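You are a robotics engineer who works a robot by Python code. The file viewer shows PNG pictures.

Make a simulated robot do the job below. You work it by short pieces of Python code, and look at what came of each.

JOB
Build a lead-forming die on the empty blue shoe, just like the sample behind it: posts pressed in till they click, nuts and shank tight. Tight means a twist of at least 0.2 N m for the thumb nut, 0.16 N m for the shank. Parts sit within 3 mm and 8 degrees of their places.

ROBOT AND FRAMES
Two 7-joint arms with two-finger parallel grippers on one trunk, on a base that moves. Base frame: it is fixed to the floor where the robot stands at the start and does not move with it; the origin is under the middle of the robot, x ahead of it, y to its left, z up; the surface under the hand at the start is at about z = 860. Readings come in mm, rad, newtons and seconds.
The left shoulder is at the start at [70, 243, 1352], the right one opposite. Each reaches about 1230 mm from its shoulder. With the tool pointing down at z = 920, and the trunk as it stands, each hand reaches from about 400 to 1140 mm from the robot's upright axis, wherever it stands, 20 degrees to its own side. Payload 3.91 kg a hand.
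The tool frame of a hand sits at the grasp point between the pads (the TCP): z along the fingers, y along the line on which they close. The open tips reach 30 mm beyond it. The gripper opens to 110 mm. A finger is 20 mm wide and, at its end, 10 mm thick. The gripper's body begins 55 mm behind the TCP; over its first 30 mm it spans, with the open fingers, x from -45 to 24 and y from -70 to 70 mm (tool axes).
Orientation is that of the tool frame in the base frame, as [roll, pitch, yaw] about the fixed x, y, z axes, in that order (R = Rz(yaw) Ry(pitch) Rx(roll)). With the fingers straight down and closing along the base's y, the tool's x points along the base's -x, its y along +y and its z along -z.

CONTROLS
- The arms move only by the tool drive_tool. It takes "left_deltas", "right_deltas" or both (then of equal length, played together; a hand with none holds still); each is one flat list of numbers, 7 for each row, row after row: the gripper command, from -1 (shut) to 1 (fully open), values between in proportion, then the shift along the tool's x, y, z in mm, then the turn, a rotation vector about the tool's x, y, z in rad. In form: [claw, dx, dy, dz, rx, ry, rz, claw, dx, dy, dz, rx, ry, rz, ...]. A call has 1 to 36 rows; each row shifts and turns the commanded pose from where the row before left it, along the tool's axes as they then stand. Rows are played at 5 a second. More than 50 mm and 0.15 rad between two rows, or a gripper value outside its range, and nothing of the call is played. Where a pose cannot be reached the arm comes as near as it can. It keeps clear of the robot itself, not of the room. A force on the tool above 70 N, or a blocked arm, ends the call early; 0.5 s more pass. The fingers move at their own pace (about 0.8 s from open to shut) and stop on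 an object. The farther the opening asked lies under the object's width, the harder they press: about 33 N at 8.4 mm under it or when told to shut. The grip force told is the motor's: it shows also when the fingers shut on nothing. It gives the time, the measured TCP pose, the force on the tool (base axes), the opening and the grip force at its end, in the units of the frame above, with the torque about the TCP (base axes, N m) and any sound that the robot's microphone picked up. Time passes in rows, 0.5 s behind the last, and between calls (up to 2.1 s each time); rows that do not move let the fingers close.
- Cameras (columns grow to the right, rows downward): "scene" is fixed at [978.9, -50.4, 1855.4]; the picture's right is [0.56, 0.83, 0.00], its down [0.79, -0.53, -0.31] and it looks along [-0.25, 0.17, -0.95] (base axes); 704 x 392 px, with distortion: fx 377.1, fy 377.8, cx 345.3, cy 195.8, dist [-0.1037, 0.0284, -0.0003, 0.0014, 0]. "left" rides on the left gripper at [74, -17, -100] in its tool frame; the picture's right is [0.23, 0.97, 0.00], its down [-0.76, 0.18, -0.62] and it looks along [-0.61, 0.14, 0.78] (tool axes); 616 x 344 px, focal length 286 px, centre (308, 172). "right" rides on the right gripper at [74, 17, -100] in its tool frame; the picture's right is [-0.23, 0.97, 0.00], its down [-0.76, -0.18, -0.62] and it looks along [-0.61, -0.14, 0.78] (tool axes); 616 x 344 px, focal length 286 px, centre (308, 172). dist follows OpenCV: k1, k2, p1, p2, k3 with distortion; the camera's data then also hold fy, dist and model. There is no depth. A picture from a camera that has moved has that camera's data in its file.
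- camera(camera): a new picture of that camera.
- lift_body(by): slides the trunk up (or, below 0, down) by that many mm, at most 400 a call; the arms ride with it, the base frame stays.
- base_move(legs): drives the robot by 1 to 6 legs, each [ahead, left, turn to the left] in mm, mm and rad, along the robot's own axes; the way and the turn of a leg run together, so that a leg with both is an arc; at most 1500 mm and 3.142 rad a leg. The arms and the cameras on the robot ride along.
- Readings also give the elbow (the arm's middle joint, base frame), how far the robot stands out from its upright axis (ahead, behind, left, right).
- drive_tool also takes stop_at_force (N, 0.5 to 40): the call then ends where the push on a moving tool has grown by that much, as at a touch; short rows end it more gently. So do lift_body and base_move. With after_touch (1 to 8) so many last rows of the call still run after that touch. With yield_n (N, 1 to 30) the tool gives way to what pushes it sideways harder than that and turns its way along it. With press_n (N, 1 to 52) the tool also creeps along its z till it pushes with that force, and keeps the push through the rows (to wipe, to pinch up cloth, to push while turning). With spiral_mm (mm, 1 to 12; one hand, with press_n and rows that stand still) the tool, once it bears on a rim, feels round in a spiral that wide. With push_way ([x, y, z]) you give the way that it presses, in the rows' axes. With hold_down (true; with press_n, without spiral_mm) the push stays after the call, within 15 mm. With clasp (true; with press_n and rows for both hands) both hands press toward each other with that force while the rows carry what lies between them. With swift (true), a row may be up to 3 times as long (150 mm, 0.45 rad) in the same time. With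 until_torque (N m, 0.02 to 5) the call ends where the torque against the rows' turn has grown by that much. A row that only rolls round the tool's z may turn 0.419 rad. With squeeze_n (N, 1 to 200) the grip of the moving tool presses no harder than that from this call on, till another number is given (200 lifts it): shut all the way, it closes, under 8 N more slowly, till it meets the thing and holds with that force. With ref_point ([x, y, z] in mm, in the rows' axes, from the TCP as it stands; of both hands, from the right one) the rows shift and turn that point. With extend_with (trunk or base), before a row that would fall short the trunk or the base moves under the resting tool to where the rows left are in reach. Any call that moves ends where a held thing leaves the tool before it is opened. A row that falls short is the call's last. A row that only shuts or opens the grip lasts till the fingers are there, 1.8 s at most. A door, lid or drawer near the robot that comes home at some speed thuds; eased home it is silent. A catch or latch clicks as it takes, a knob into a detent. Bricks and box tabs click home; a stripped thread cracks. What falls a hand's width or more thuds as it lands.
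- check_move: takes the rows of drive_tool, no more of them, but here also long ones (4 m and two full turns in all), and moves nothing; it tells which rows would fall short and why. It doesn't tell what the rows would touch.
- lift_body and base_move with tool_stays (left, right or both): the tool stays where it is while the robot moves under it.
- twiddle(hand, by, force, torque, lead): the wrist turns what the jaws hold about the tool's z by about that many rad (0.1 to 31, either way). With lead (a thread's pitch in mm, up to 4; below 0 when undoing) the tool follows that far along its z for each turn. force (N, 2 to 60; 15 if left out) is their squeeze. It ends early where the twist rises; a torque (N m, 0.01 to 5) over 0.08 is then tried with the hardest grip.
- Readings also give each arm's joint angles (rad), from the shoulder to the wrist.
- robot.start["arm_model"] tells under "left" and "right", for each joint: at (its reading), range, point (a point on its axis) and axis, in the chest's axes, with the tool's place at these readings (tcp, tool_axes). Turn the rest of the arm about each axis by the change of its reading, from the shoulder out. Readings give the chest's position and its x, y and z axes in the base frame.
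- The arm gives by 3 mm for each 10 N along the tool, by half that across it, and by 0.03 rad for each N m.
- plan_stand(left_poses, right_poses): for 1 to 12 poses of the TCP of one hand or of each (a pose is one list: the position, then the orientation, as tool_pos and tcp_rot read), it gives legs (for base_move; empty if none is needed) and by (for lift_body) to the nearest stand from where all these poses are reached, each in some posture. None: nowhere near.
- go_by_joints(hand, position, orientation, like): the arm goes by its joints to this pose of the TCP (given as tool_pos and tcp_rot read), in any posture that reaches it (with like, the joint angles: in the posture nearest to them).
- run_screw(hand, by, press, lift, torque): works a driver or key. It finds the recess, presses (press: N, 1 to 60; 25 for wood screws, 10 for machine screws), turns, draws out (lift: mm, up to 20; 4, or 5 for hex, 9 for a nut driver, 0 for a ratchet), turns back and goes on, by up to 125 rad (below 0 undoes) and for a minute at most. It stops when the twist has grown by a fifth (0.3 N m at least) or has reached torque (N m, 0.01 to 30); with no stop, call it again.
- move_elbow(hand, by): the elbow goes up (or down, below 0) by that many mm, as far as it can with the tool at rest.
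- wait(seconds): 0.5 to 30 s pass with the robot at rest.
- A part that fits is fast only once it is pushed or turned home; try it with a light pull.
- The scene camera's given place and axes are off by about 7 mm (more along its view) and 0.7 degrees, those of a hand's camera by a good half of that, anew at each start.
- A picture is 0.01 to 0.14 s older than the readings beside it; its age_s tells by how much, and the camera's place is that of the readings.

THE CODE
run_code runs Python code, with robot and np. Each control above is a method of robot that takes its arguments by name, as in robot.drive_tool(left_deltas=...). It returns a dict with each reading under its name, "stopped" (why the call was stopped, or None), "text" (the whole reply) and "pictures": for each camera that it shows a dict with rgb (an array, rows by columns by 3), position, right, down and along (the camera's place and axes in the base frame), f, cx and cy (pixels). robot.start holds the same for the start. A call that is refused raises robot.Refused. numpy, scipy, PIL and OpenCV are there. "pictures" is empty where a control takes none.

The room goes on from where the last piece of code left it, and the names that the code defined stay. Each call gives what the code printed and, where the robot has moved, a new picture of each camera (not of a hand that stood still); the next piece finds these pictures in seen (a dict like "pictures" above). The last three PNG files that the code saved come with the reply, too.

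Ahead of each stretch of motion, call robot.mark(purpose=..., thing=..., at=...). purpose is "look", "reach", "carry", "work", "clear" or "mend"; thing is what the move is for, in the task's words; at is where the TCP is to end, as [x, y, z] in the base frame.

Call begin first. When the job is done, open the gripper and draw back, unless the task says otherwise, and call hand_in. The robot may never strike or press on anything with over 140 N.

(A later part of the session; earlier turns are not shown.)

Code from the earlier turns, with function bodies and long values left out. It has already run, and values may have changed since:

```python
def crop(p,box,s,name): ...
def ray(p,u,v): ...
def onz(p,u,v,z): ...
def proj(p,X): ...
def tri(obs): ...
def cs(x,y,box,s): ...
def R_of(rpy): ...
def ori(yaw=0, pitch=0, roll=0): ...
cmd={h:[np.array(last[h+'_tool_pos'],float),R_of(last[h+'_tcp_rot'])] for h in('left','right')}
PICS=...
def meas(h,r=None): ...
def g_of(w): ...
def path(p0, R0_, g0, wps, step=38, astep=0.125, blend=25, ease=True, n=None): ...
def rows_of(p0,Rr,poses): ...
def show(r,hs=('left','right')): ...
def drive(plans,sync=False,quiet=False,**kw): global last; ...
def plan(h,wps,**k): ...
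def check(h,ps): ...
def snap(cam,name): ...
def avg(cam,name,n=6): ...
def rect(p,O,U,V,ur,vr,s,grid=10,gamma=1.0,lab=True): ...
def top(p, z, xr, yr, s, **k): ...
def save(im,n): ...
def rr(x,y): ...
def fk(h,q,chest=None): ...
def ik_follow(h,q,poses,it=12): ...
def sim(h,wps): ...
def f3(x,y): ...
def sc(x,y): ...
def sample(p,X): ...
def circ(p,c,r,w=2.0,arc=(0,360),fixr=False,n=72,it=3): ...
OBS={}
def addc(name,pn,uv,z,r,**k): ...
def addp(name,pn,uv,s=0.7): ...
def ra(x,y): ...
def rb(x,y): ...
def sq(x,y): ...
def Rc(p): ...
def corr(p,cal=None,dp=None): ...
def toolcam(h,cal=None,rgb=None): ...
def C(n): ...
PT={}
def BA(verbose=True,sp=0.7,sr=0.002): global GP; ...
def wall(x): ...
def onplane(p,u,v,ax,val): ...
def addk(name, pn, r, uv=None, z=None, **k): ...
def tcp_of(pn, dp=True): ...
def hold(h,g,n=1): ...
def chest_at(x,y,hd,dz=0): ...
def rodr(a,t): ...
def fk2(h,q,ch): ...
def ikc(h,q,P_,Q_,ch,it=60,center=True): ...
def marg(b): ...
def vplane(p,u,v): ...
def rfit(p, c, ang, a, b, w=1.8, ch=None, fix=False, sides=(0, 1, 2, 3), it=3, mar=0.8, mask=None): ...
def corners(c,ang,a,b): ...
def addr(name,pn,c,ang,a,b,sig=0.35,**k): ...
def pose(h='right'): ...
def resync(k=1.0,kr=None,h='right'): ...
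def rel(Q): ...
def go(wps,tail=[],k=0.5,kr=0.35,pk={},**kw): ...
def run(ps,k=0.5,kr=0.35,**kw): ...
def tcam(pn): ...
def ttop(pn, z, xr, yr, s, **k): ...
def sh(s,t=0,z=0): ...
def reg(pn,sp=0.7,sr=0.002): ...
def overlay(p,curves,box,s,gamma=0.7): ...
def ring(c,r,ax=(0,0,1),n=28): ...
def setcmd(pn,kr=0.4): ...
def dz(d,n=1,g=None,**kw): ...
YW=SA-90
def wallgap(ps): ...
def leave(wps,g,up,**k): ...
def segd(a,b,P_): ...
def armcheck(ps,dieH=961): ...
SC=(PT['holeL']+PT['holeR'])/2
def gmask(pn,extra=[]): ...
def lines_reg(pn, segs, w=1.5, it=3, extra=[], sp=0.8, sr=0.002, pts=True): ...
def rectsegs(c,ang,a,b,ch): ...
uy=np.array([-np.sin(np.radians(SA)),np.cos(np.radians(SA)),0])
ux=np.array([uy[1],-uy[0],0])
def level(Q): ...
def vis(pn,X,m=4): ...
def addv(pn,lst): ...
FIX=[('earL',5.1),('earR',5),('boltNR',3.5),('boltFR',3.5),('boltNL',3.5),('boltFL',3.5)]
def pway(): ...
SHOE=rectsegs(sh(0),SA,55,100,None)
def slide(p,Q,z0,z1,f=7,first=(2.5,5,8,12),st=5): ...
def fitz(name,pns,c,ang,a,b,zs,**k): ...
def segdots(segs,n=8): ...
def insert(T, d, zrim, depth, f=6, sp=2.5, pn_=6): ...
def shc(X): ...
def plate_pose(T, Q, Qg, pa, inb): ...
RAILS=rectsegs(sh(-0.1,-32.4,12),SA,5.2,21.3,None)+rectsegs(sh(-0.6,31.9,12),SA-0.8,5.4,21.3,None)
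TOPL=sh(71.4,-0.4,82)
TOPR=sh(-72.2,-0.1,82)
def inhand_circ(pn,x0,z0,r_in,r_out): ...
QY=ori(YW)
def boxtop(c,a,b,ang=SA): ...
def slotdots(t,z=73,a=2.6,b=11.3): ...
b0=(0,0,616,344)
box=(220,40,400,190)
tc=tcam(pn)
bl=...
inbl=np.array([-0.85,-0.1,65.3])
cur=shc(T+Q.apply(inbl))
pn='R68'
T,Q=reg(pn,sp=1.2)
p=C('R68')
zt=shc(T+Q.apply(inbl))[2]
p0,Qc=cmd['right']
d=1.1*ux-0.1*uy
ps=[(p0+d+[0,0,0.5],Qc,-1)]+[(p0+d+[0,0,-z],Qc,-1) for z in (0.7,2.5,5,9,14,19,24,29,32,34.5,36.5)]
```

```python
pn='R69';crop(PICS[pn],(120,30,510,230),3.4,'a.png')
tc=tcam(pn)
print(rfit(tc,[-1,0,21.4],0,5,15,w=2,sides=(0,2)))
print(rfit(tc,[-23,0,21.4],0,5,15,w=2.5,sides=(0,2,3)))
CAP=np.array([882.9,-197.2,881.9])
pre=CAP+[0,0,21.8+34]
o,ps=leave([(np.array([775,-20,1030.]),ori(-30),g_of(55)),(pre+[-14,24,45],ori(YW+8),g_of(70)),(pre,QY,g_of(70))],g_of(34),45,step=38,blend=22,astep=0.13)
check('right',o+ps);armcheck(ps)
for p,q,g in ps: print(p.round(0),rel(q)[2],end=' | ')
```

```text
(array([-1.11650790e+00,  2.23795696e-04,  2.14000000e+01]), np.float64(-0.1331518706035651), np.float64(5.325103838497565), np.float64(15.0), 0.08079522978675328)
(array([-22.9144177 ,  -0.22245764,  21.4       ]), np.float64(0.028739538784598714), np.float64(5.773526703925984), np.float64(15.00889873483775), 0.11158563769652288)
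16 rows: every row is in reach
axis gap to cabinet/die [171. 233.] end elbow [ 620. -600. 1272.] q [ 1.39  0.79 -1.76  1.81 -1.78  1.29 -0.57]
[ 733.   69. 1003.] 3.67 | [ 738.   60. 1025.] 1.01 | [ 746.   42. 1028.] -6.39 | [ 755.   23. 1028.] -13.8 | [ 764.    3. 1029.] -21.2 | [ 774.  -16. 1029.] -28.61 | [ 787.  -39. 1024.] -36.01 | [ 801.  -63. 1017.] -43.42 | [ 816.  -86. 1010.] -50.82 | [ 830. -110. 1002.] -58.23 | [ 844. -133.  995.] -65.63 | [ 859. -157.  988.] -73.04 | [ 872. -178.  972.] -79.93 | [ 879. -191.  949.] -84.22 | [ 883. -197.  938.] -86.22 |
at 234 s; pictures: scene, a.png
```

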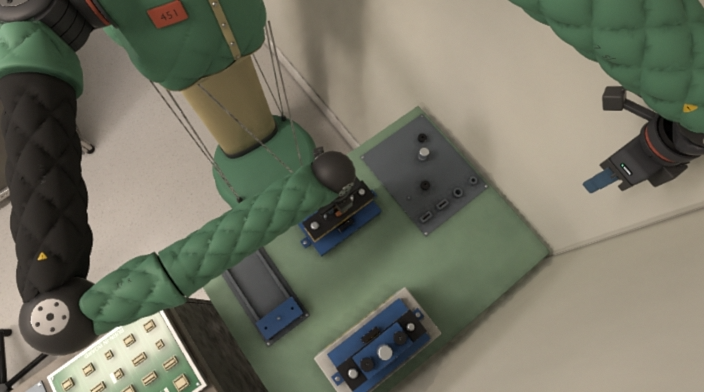

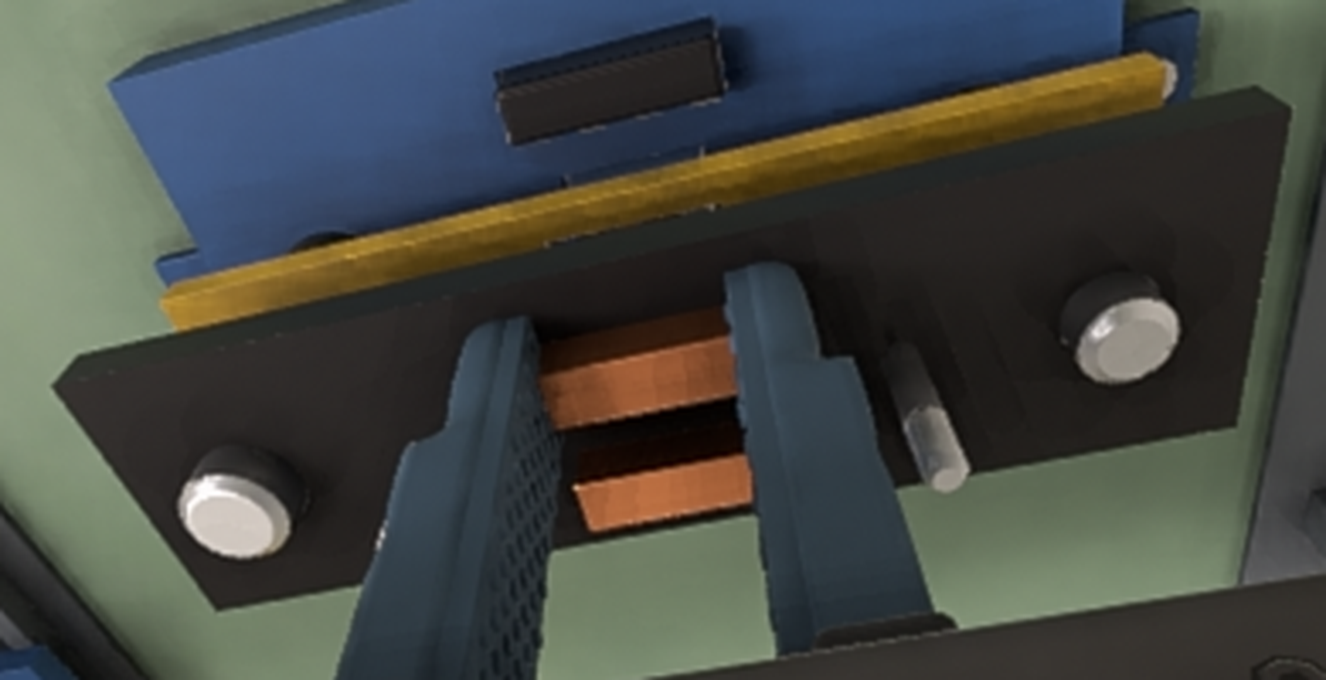

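```python
o,ps=leave([(np.array([775,-20,1032.]),ori(-30),g_of(55)),(pre+[-14,24,45],ori(YW+8),g_of(70)),(pre,QY,g_of(70))],g_of(34),52,step=38,blend=14,astep=0.13)
print([p.round(0) for p,q,g in ps[:4]])
robot.mark(purpose='clear',thing='second orange blade',at=[float(v) for v in ps[1][0]])
run(o,k=0,kr=0)
robot.mark(purpose='reach',thing='blue cap plate',at=[float(v) for v in pre])
r=run(ps,k=0.5)
pn='R70';p=avg('right',pn);addv(pn,[('rkFL',3.5),('rkFR',3.5),('rkNL',3.5),('rkNR',3.5)]+FIX);print([k for k in OBS if k[1]==pn])
T,Q=reg(pn,sp=1) if any(k[1]==pn for k in OBS) else tcp_of(pn)
p=C(pn)
save(overlay(p,boxtop(CAP,25.5,53,3.7)+[ring(PT[k],3.3) for k in('capL','capR','rkFL','rkFR')],(0,0,616,344),2.2),'a.png')
save(top(p,881.9,(840,930),(-265,-125),8),'b.png')
```

```text
[array([ 733.,   69., 1001.]), array([ 735.,   65., 1031.]), array([ 743.,   49., 1033.]), array([ 751.,   30., 1033.])]
TCP [734.42  69.88 981.12] rot [0.13 0.35 3.71] err [ 1.17  0.86 -0.74] [0.06 0.02 0.04]
right pos [734.5  70.2 982.8] rel.rot [0.02 0.29 3.7 ] F [-0.6, 0.7, 1.2] M [0.03, -0.02, -0.01] w 34.0 gf 0.1 elb [729.5, -417.3, 1288.9] q [1.466, 0.396, -1.813, 2.021, -1.791, 1.361, -1.548]
t 234.7 chest [165.0, -0.1, 1351.8] stopped: None | right joints allow a turn about the tool's z of: [4.887, -1.396]
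TCP [ 885.03 -196.82  938.44] rot [  0.36   0.35 -86.11] err [2.13 0.38 0.74] [ 0.38 -0.34  0.11]
right pos [ 884.7 -196.7  938.5] rel.rot [  0.32   0.29 -86.09] F [0.3, -0.2, -0.6] M [0.0, -0.01, 0.0] w 70.0 gf 0.1 elb [616.5, -605.8, 1273.8] q [1.389, 0.798, -1.747, 1.847, -1.796, 1.302, -0.548]
t 239.1 chest [164.7, -2.8, 1351.0] stopped: None | right joints allow a turn about the tool's z of: [3.665, -2.443]
skip rkNR [ 665.  -272.6  862.9] 2.7 0.47
[('rkFR', 'R70')]
reg R70 1 dp [-0.81  0.26 -0.29] [ 0.01  0.01 -0.01] rms 0.04 TCP [ 884.22 -196.56  938.15] [  0.35   0.36 -86.12]
at 239 s; pictures: scene, right, a.png, b.png
```

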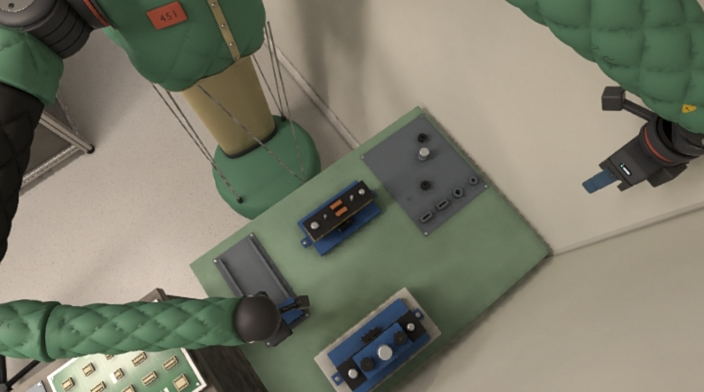

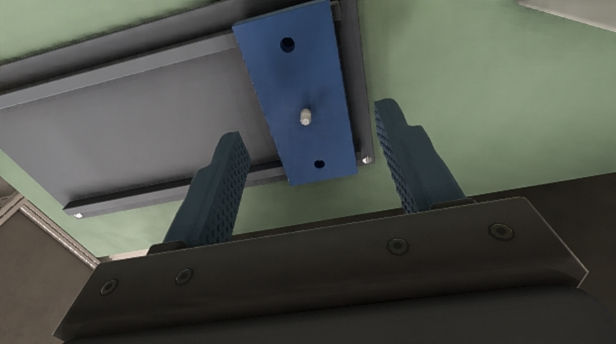

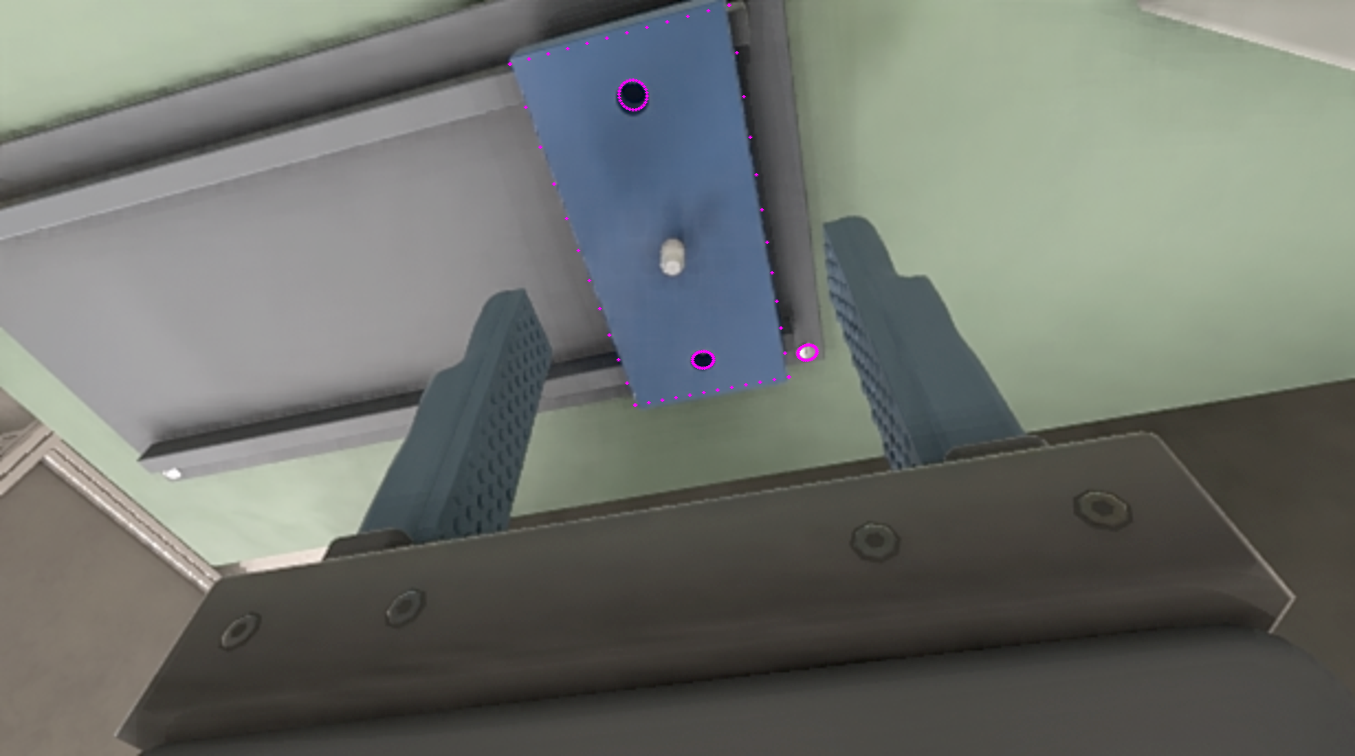

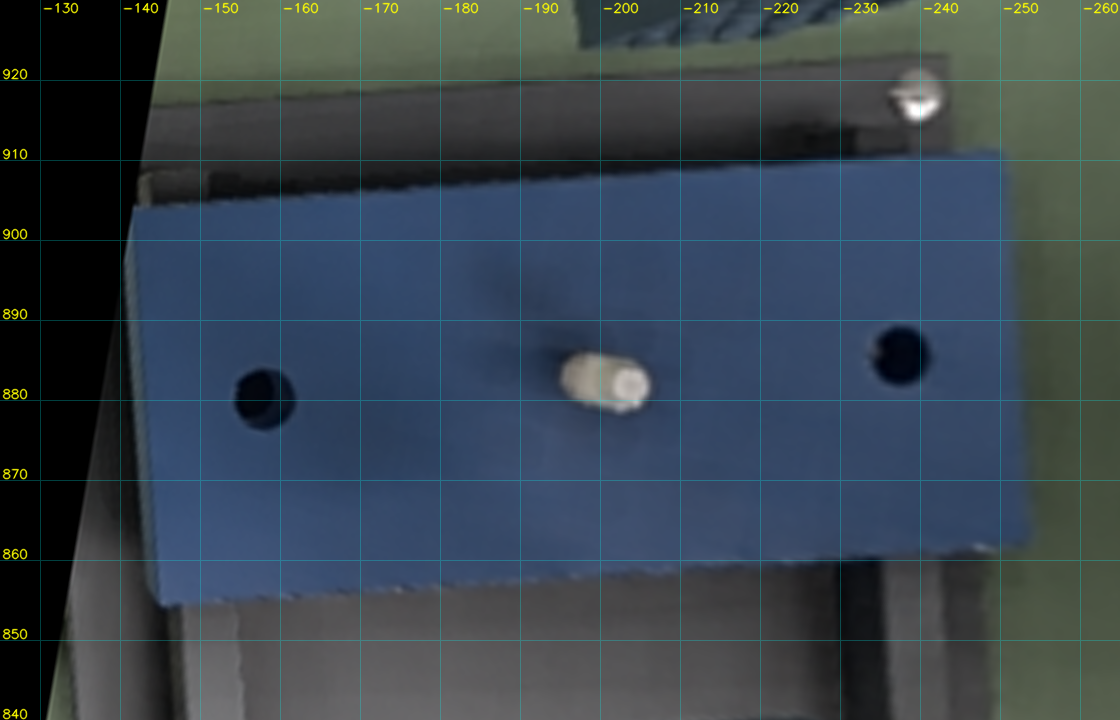

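```python
hs=[circ(p,PT[k],3.7,w=1.3) for k in('capL','capR')];print([(h[0].round(2),round(h[1],2)) for h in hs])
c,ang,a,b,e=rfit(p,CAP,3.7,25,54.5,w=1.5,sides=(0,2,3));print(c.round(2),round(ang,2),round(a,2),round(b,2),round(e,2))
cc=(hs[0][0]+hs[1][0])/2;v=hs[0][0]-hs[1][0];print(cc,np.linalg.norm(v),np.degrees(np.arctan2(-v[0],v[1])))
cmd['right'][0]=0.3*cmd['right'][0]+0.7*T
tg=cc+[0,0,21.3];QC=ori(ang-90)
robot.mark(purpose='reach',thing='blue cap plate',at=[float(v) for v in tg])
r=go([(tg,QC,g_of(64))],tail=[-1],pk=dict(step=20),k=0.5)
pn='R71';p=avg('right',pn);addv(pn,[('rkFL',3.5),('rkFR',3.5)]);T,Q=reg(pn,sp=1) if any(k[1]==pn for k in OBS) else tcp_of(pn)
tc=tcam(pn);zt=T[2]-881.9
for z in (zt,):
    hs2=[circ(tc,Q.inv().apply(h[0]-T)*[1,1,0]+[0,0,z],3.7,w=1.5) for h in hs];print(z,[(h[0].round(2),round(h[1],2),round(h[2],2)) for h in hs2],np.linalg.norm(hs2[0][0]-hs2[1][0]))
save(ttop(pn,zt,(-62,62),(-35,35),7),'b.png')
```

```text
[(array([ 880.12, -158.13,  881.88]), np.float64(3.67)), (array([ 885.52, -237.61,  881.88]), np.float64(3.35))]
[ 882.99 -197.95  881.9 ] 3.79 24.96 54.53 0.15
[ 882.82063288 -197.87220937  881.88128048] 79.6593857541203 3.884303598441183
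TCP [ 883.57 -197.2   902.15] rot [ 2.000e-02  4.000e-02 -8.618e+01] err [ 0.75  0.67 -1.03] [ 0.04 -0.02  0.03]
right pos [ 883.7 -197.1  901.8] rel.rot [-3.000e-02  0.000e+00 -8.603e+01] F [0.2, 0.5, 0.2] M [-0.09, 0.04, 0.0] w 49.7 gf 32.9 elb [619.5, -596.7, 1258.9] q [1.353, 0.78, -1.772, 1.812, -1.827, 1.265, -0.55]
t 241.1 chest [164.8, -2.6, 1354.0] stopped: None | right joints allow a turn about the tool's z of: [3.665, -2.443]
20.247687036075604 [(array([37.91, -0.16, 20.25]), np.float64(3.71), 0.06), (array([-41.78,  -0.13,  20.25]), np.float64(3.42), 0.07)] 79.6981420089208
at 241 s; pictures: scene, right, b.png
```

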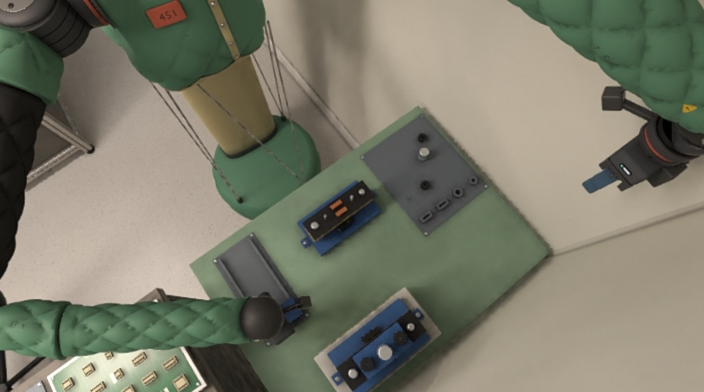

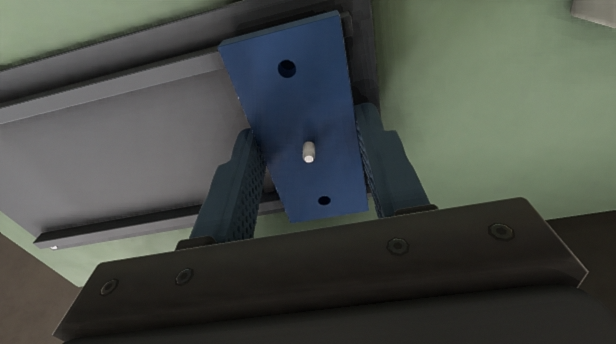

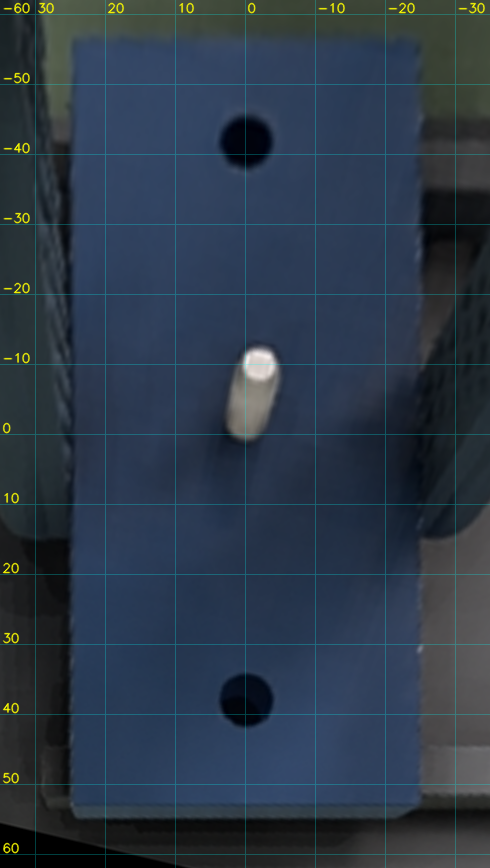

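```python
inc=np.array([-2.2,-0.2,30.7])
tgt=sh(0,0.1,105+8)-QY.apply(inc);print(tgt)
p0=cmd['right'][0]
ps=plan('right',[(p0+[0,0,30],None),(p0+[-28,55,128],QY),(tgt+[12,-24,12],QY),(tgt,QY)],step=36,blend=28)
for p,q,g in ps: print(p.round(0),end=' ')
robot.mark(purpose='carry',thing='blue cap plate',at=[float(v) for v in tgt])
r=run(ps,k=0.5)
pn='R72';p=avg('right',pn);T,Q=tcp_of(pn);p=C(pn)
crop(p,(0,0,616,344),2.2,'a.png');crop(p,(200,0,420,150),6,'b.png')
```

```text
[ 745.52801957   71.32712894 1021.93331937]
[ 883. -197.  921.] [ 878. -187.  951.] [ 870. -171.  979.] [ 862. -156. 1008.] [ 852. -135. 1027.] [ 837. -108. 1031.] [ 822.  -78. 1032.] [ 807.  -48. 1032.] [ 791.  -19. 1033.] [ 776.   11. 1033.] [ 761.   41. 1033.] [ 750.   62. 1027.] [ 746.   71. 1022.] TCP [ 745.22   72.01 1021.94] rot [ -0.16   0.   -86.13] err [-0.31  0.68  0.01] [-0.01  0.16  0.09]
right pos [ 745.9   71.9 1022.9] rel.rot [ -0.15  -0.   -86.03] F [-0.2, 0.4, -4.1] M [0.02, -0.02, -0.01] w 49.7 gf 32.8 elb [725.7, -425.9, 1281.1] q [1.442, 0.412, -1.702, 2.025, -1.768, 1.461, -0.007]
t 244.7 chest [164.0, -0.2, 1350.9] stopped: None | right joints allow a turn about the tool's z of: [3.142, -2.967]
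at 245 s; pictures: scene, right, a.png, b.png
```

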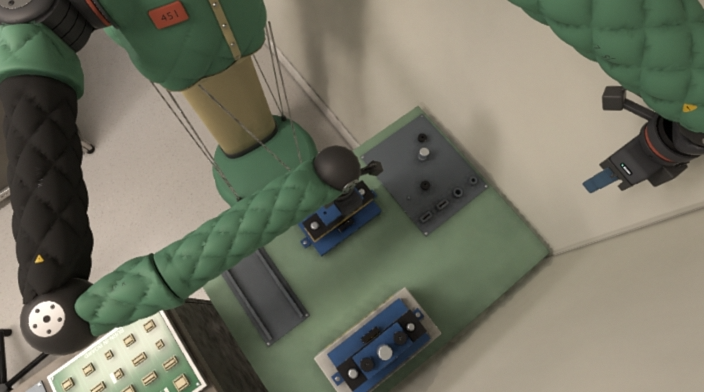

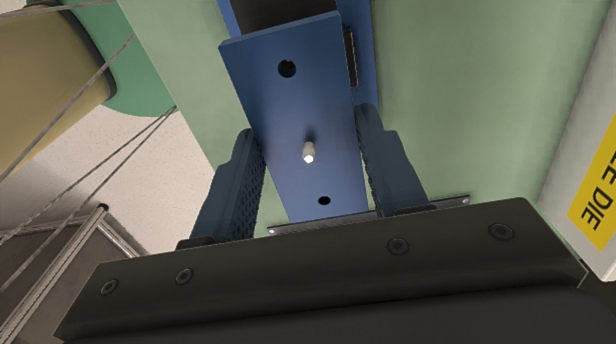

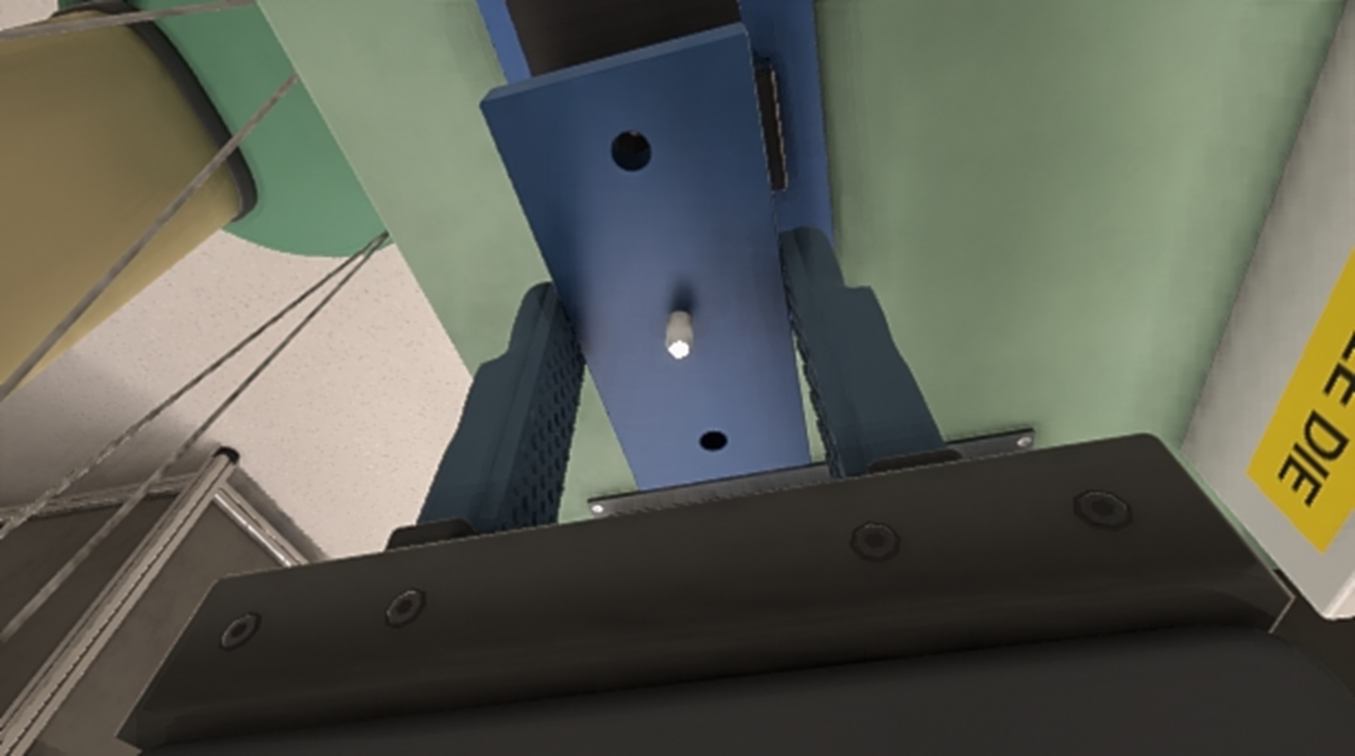

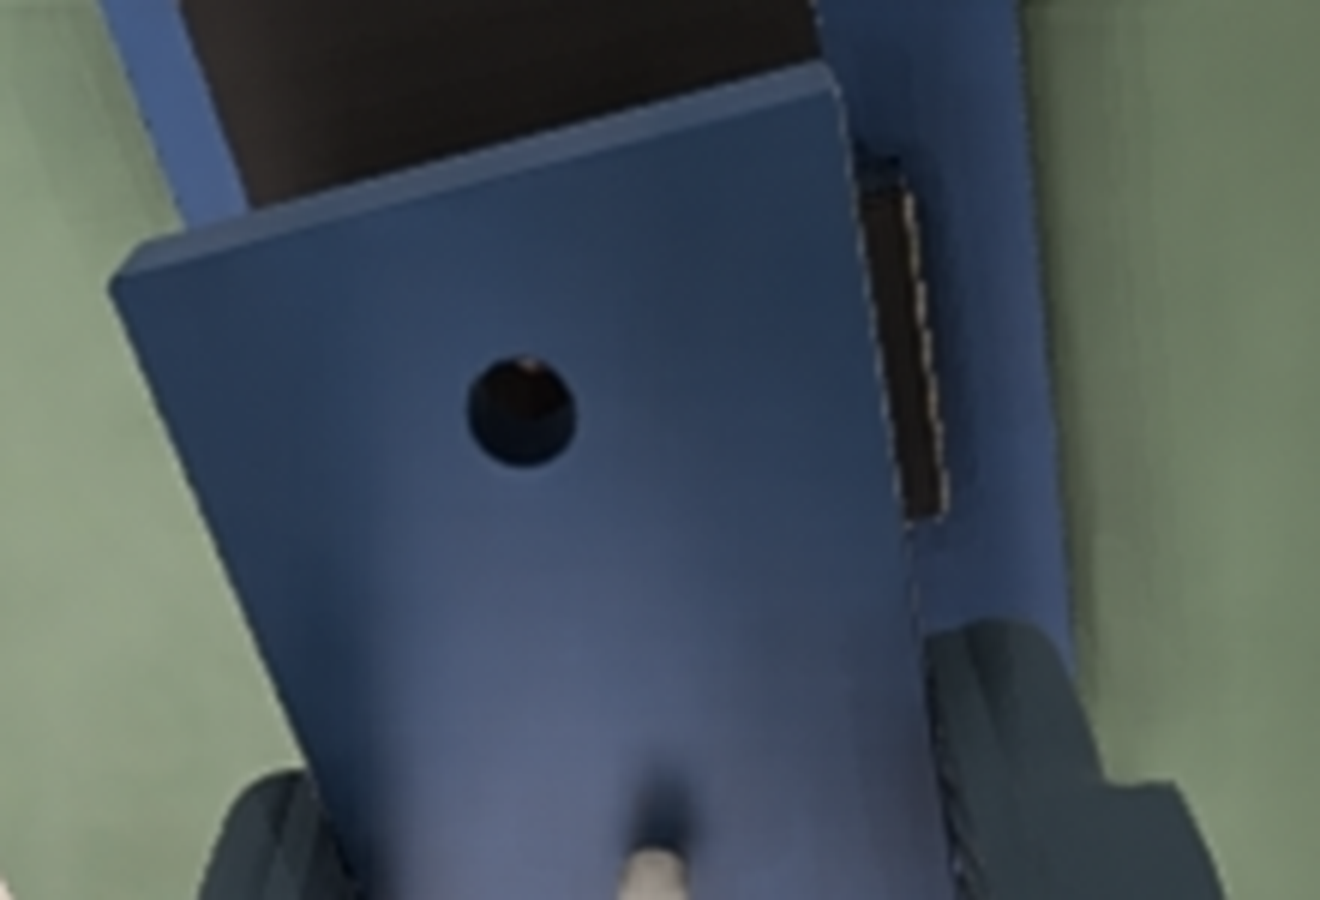

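```python
pn='R72';bx=(200,0,420,150)
p63=C('R63');b63=(230,20,400,190)
PT['railFR']=onz(p63,*cs(804,452,b63,7),SC[2]+12);print(PT['railFR'],RAILS[6][1])
addp('railFR',pn,cs(947,517,bx,6),0.5)
addp('rkNL',pn,cs(597,509,b0,2.2),0.5);addp('rkFL',pn,cs(1024,441,b0,2.2),0.5)
CAPB=[((-57,53),(-25.5,25.5),(20,31))]
T,Q=lines_reg(pn,[SHOE[1],SHOE[3]],sp=1.2,w=2.5,extra=CAPB)
p=C(pn)
print('res',[(k[0],(proj(p,PT[k[0]])[0]-OBS[k][0]).round(2)) for k in OBS if k[1]==pn])
print('holes',[shc(T+Q.apply(inc+[x,0,0])) for x in (40,0,-40)])
for nm,uv in dict(n0=(180,2),n1=(247,205),f0=(814,2),f1=(822,55)).items(): print(nm,shc(onz(p,*cs(*uv,bx,6),SC[2]+72.5)))
# studs from earlier pictures
for q,uvs in (('R63',[cs(280,240,b63,7),cs(546,1096,b63,7)]),('R64',[cs(341,556,(200,0,420,190),6)]),('R67',[cs(1147,582,(220,40,400,190),7)]),('R68',[cs(1145,657,(220,40,400,190),7)])):
    print(q,[shc(onz(C(q),*uv,SC[2]+105)) for uv in uvs])
save(overlay(p,[ring(sh(40,0.1,105),2.2),ring(sh(-40,0.1,105),2.2)]+segdots([SHOE[1],SHOE[3]],40),(230,0,400,110),8,gamma=0.5),'a.png')
```

```text
[784.07197327  48.7239776  890.23331937] [783.74393927  49.62608114 890.23331937]
lreg R72 35 3 dp [ 0.61 -0.93 -0.5 ] [-0.02 -0.01 -0.05] edge rms mm 0.23 TCP [ 745.83   71.08 1021.44] [-1.500e-01 -2.000e-02 -8.619e+01]
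res [('railFR', array([-0.1 , -0.02])), ('rkNL', array([0.1 , 0.03])), ('rkFL', array([-0.27,  0.08]))]
holes [array([ 39.73,   0.28, 112.5 ]), array([ -0.27,   0.31, 112.51]), array([-40.27,   0.33, 112.52])]
n0 [ 64.86 -26.27  72.5 ]
n1 [ 48.26 -26.72  72.5 ]
f0 [52.17 27.14 72.5 ]
f1 [48.02 27.13 72.5 ]
R63 [array([ 39.35,   0.52, 105.  ]), array([-39.67,   0.78, 105.  ])]
R64 [array([ 40.57,   1.92, 105.  ])]
R67 [array([ 38.9 ,  -0.91, 105.  ])]
R68 [array([ 39.75,  -1.45, 105.  ])]
at 245 s; pictures: a.png
```

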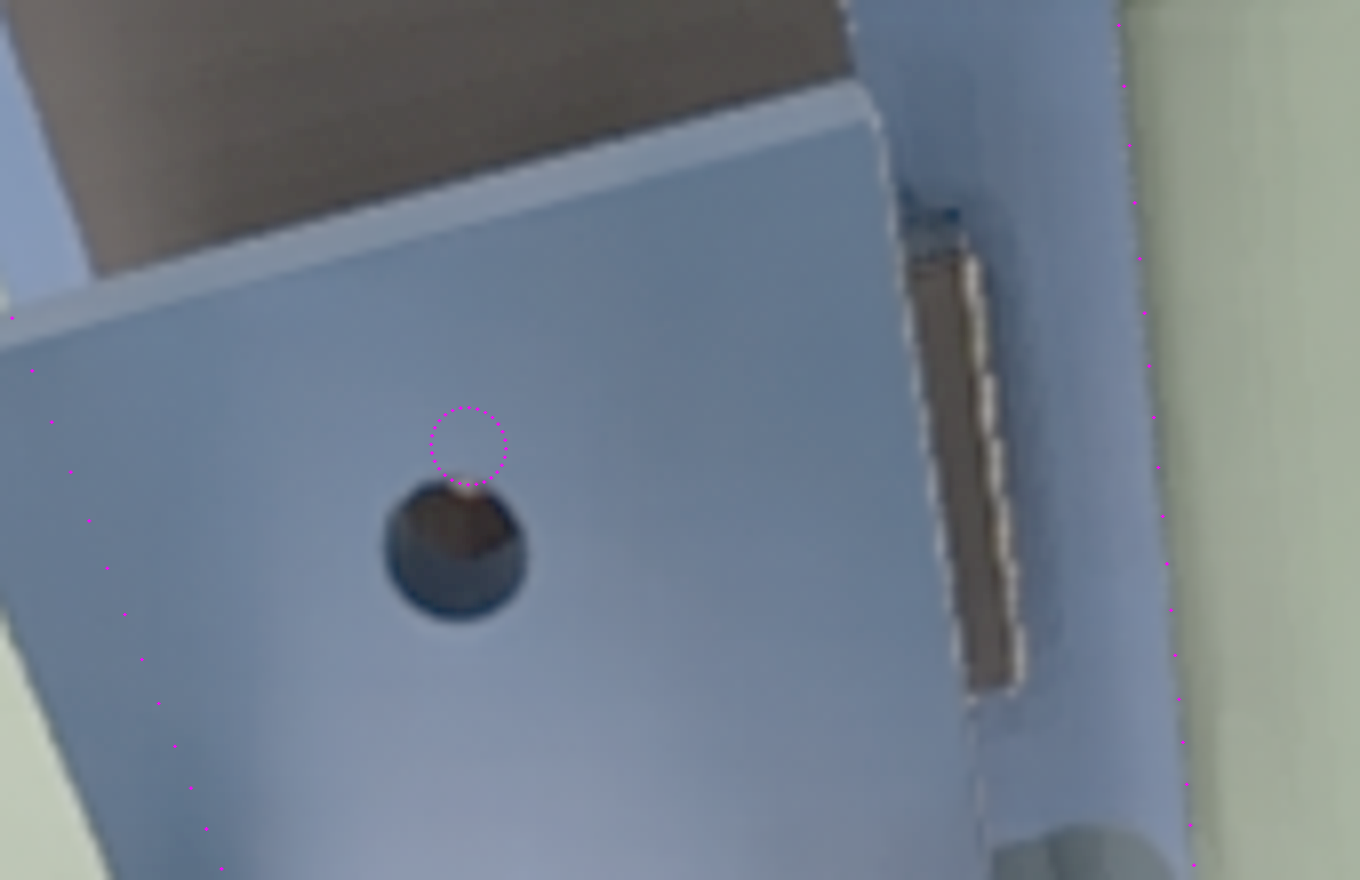

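```python
cmd['right'][0]=T.copy();Qc=cmd['right'][1]
robot.mark(purpose='carry',thing='blue cap plate',at=[float(T[0]),float(T[1]),991.0])
r=slide(T-0.1*uy,Qc,T[2],988.0,f=5.5,first=(3.5,6.5,9,12),st=4)
pn='R73';p=avg('right',pn);T,Q=lines_reg(pn,[SHOE[1],SHOE[3]],sp=1.0,w=2.5,extra=CAPB)
print(shc(T+Q.apply(inc)));crop(C(pn),(180,0,440,230),5,'a.png')
```

```text
TCP [744.8   69.95 990.08] rot [-3.00e-02  2.00e-02 -8.61e+01] err [-1.04 -1.04  2.08] [ 0.02 -0.03  0.09]
right pos [743.9  70.9 990.3] rel.rot [-3.000e-02  0.000e+00 -8.603e+01] F [-1.0, -0.9, 0.1] M [-0.07, 0.06, 0.01] w 49.7 gf 33.3 elb [724.6, -422.6, 1265.7] q [1.412, 0.407, -1.735, 2.005, -1.812, 1.431, -0.01]
t 247.0 chest [164.7, -0.1, 1352.8] stopped: None | right joints allow a turn about the tool's z of: [3.316, -2.967]
lreg R73 37 0 dp [-0.09 -0.01 -0.8 ] [-0.01  0.    0.01] edge rms mm 0.17 TCP [744.71  69.94 989.28] [-3.000e-02  1.000e-02 -8.608e+01]
[-1.32 -0.82 80.35]
at 247 s; pictures: scene, right, a.png
```

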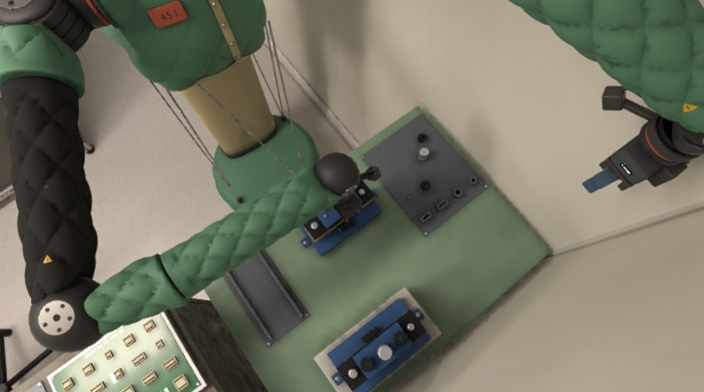

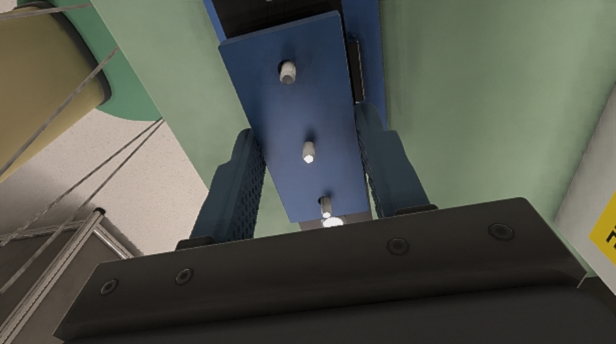

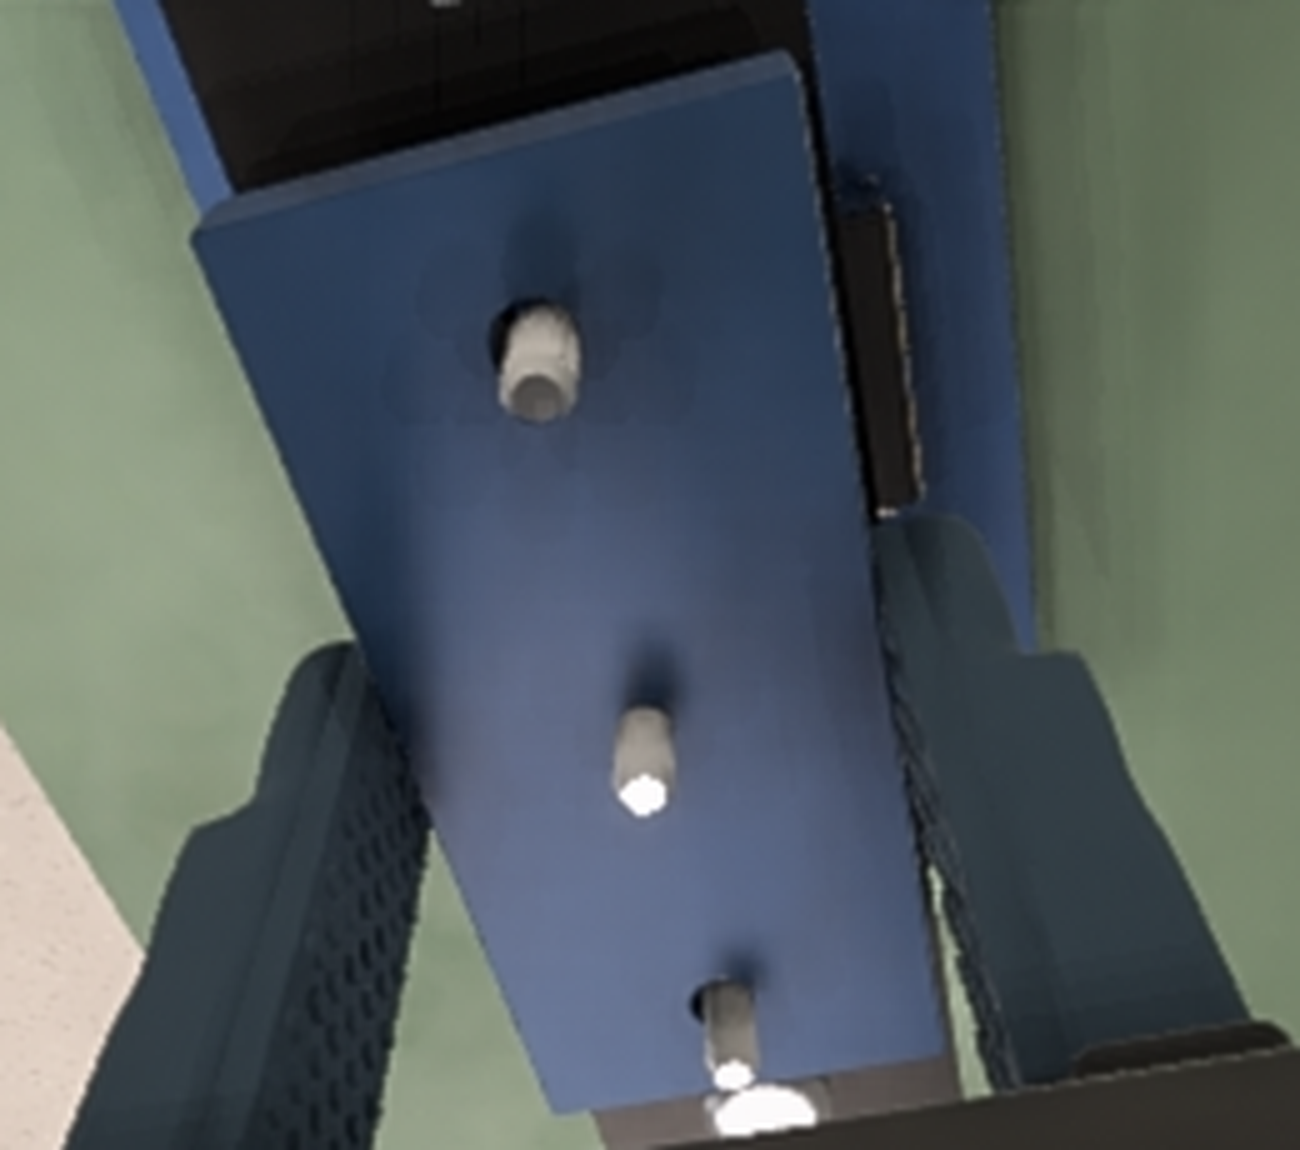

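```python
tc=tcam('R73');bx=(180,0,440,230)
for nm,uv,x0 in (('L',(538,398),37.8),('C',(644,795),-2.2),('R',(733,1074),-42.2)):
    X=onz(tc,*cs(*uv,bx,5),20.7);cam=tc['position'];f=(cam[0]-x0)/(cam[0]-X[0]);P=cam+f*(X-cam);print(nm,P.round(2),'free',round(20.7-P[2],1))
def polyfit12(p,c,r=13,w=2.0,n=12):
    a=np.radians(np.arange(0,360,1.5));rs=r+np.linspace(-w,w,61)
    X=c+np.stack([np.cos(a)[:,None]*rs,np.sin(a)[:,None]*rs,0*a[:,None]*rs],-1)
    I,uv=sample(p,X);G=np.linalg.norm(np.diff(I,axis=1),axis=2);rm=(rs[1:]+rs[:-1])/2
    G2=np.maximum(G-0.5*G.max(1,keepdims=True),0);re=(G2*rm).sum(1)/(G2.sum(1)+1e-9)
    return a,re,G.max(1)
ims=[]
for q,k in (('R61','nut2'),('R62','nut2')):
    ims.append(top(C(q),878.9,(PT[k][0]-20,PT[k][0]+20),(PT[k][1]-20,PT[k][1]+20),14))
save(np.hstack(ims),'a.png')
ims=[]
for q in ('R67','R68'):
    uv=proj(C(q),PT['nut2'])[0];bb=(int(uv[0])-28,int(uv[1])-28,int(uv[0])+28,int(uv[1])+28)
    ims.append(overlay(C(q),[],bb,10,gamma=0.45))
save(np.hstack(ims),'b.png')
print([(n,[k for k in ('nut1','shank','nut2') if PICS[n].get('hand') and vis(n,PT[k],15)]) for n in PICS if PICS[n].get('hand') and any(vis(n,PT[k],15) for k in('nut1','shank'))])
```

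```text
L [37.8   0.77  8.35] free 12.4
C [-2.2  -0.24  9.48] free 11.2
R [-42.2    0.57   9.24] free 11.5
[('L1', ['shank', 'nut2']), ('R10', ['nut1', 'shank']), ('R11', ['nut1', 'shank']), ('R12', ['nut1']), ('R21', ['nut1']), ('R22', ['nut1']), ('R26', ['shank']), ('R27', ['shank']), ('R42', ['nut1', 'shank', 'nut2']), ('R43', ['nut1', 'shank']), ('R51', ['shank', 'nut2']), ('R52', ['shank', 'nut2'])]
at 247 s; pictures: a.png, b.png
```

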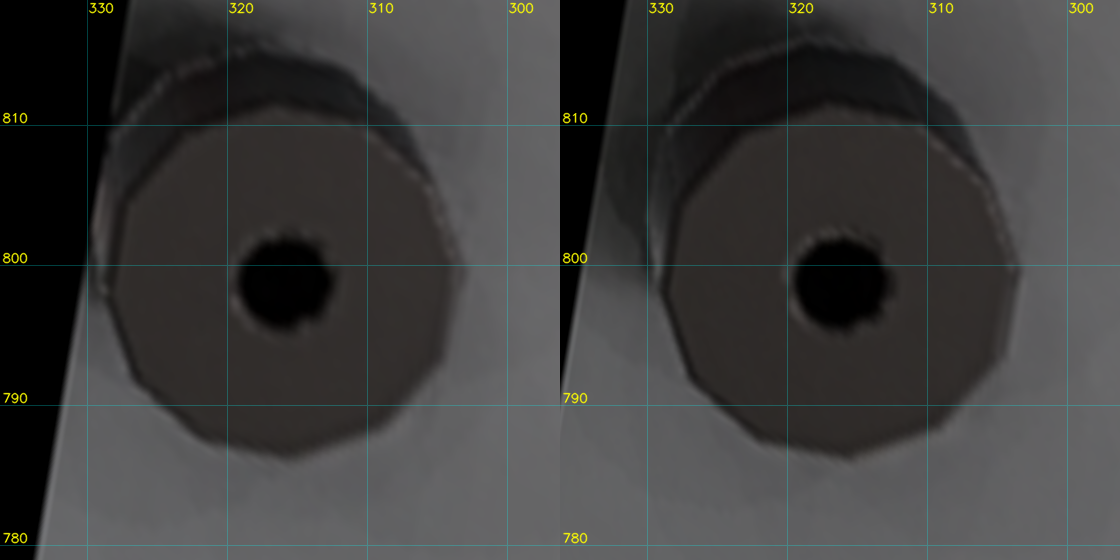

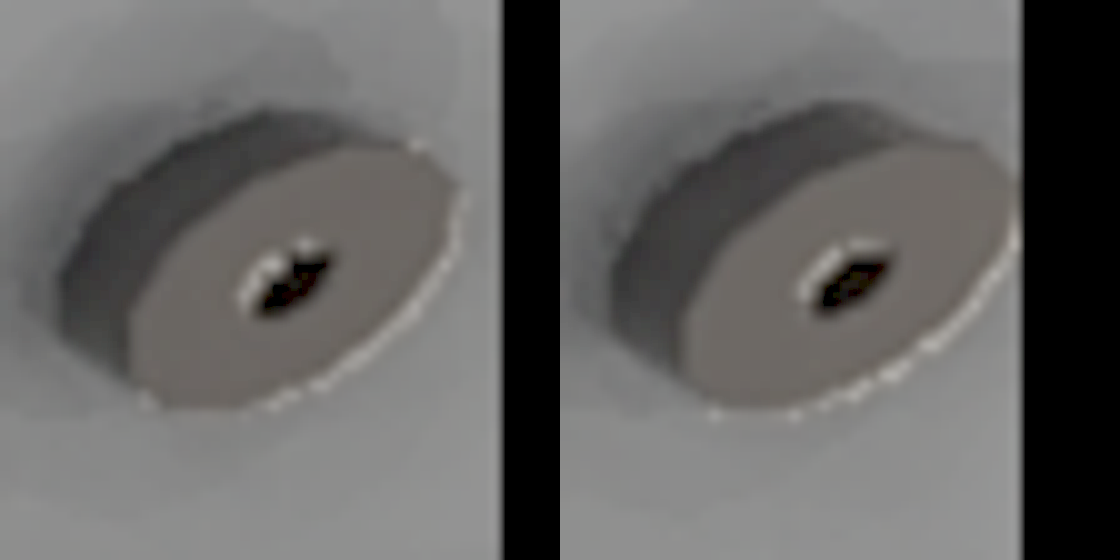

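```python
N2=PT['nut2'].copy();QN=ori(-11.2)
pre=N2+[0,0,21.5+33]
o,ps=leave([(np.array([772,190,1028.]),ori(-50),g_of(50)),(pre+[-5,-24,42],ori(-18),g_of(42)),(pre,QN,g_of(42))],g_of(62),40,step=38,blend=16,astep=0.13)
check('right',o+ps);armcheck(ps);print('wall',wallgap(ps))
for p,q,g in ps: print(p.round(0),rel(q)[2],end=' | ')
robot.mark(purpose='clear',thing='blue cap plate',at=[float(v) for v in ps[1][0]])
run(o,k=0,kr=0)
robot.mark(purpose='reach',thing='first thumb nut',at=[float(v) for v in pre])
r=run(ps,k=0.5)
pn='R74';p=avg('right',pn);addv(pn,FIX);T,Q=reg(pn,sp=1) if any(k[1]==pn for k in OBS) else tcp_of(pn)
p=C(pn)
save(overlay(p,[ring(N2,12.5),ring(N2,3.3)]+[ring(PT[k],3.5) for k in('boltFR','boltFL')],(0,0,616,344),2.2),'a.png')
print(circ(p,N2,12.3,w=1.5),circ(p,N2,3.3,w=1.2))
save(top(p,878.9,(N2[0]-25,N2[0]+20),(N2[1]-20,N2[1]+20),16),'b.png')
```

```text
14 rows: every row is in reach
axis gap to cabinet/die [253. 202.] end elbow [ 746. -168. 1242.] q [ 1.38 -0.07 -1.79  1.43 -1.74  1.34 -1.41]
wall 112.44415701498843
[ 746.   71. 1009.] -86.19 | [ 748.   83. 1028.] -82.65 | [ 754.  107. 1028.] -75.3 | [ 759.  131. 1028.] -67.96 | [ 764.  155. 1028.] -60.61 | [ 770.  179. 1028.] -53.27 | [ 775.  203. 1021.] -45.92 | [ 780.  226. 1009.] -38.58 | [785. 250. 997.] -31.24 | [790. 273. 985.] -23.89 | [795. 295. 968.] -16.96 | [798. 310. 945.] -13.03 | [799. 316. 933.] -11.2 | TCP [745.89  71.47 990.71] rot [ -0.13   0.1  -86.04] err [0.05 0.48 2.71] [0.1  0.08 0.15]
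right pos [745.   71.  990.6] rel.rot [-2.100e-01  6.000e-02 -8.603e+01] F [-0.5, -0.2, -0.2] M [0.03, 0.04, 0.0] w 61.6 gf 0.1 elb [724.6, -422.6, 1265.7] q [1.41, 0.408, -1.733, 2.004, -1.81, 1.429, -0.012]
t 248.2 chest [164.6, -0.0, 1352.7] stopped: None | right joints allow a turn about the tool's z of: [3.316, -2.967]
TCP [797.26 316.64 935.05] rot [  0.25  -0.25 -11.31] err [-1.64  0.45  1.69] [ 0.2  -0.3  -0.11]
right pos [797.5 315.6 935.1] rel.rot [  0.15  -0.34 -11.49] F [0.6, -0.9, 0.1] M [0.02, 0.02, -0.06] w 41.8 gf 0.1 elb [747.1, -173.8, 1245.9] q [1.386, -0.061, -1.784, 1.47, -1.754, 1.349, -1.37]
t 251.9 chest [165.5, 3.5, 1353.1] stopped: None | right joints allow a turn about the tool's z of: [4.887, -1.571]
reg R74 2 dp [ 0.29 -0.63 -0.41] [-0.01 -0.   -0.03] rms 0.02 TCP [797.55 316.01 934.64] [  0.24  -0.26 -11.35]
(array([798.36871238, 316.02863314, 878.85950164]), np.float64(12.562715920995517), 0.23677630515074277) (array([798.61784371, 315.85659698, 878.85950164]), np.float64(2.9872502542831847), 0.09325541204272678)
at 252 s; pictures: scene, right, a.png, b.png
```

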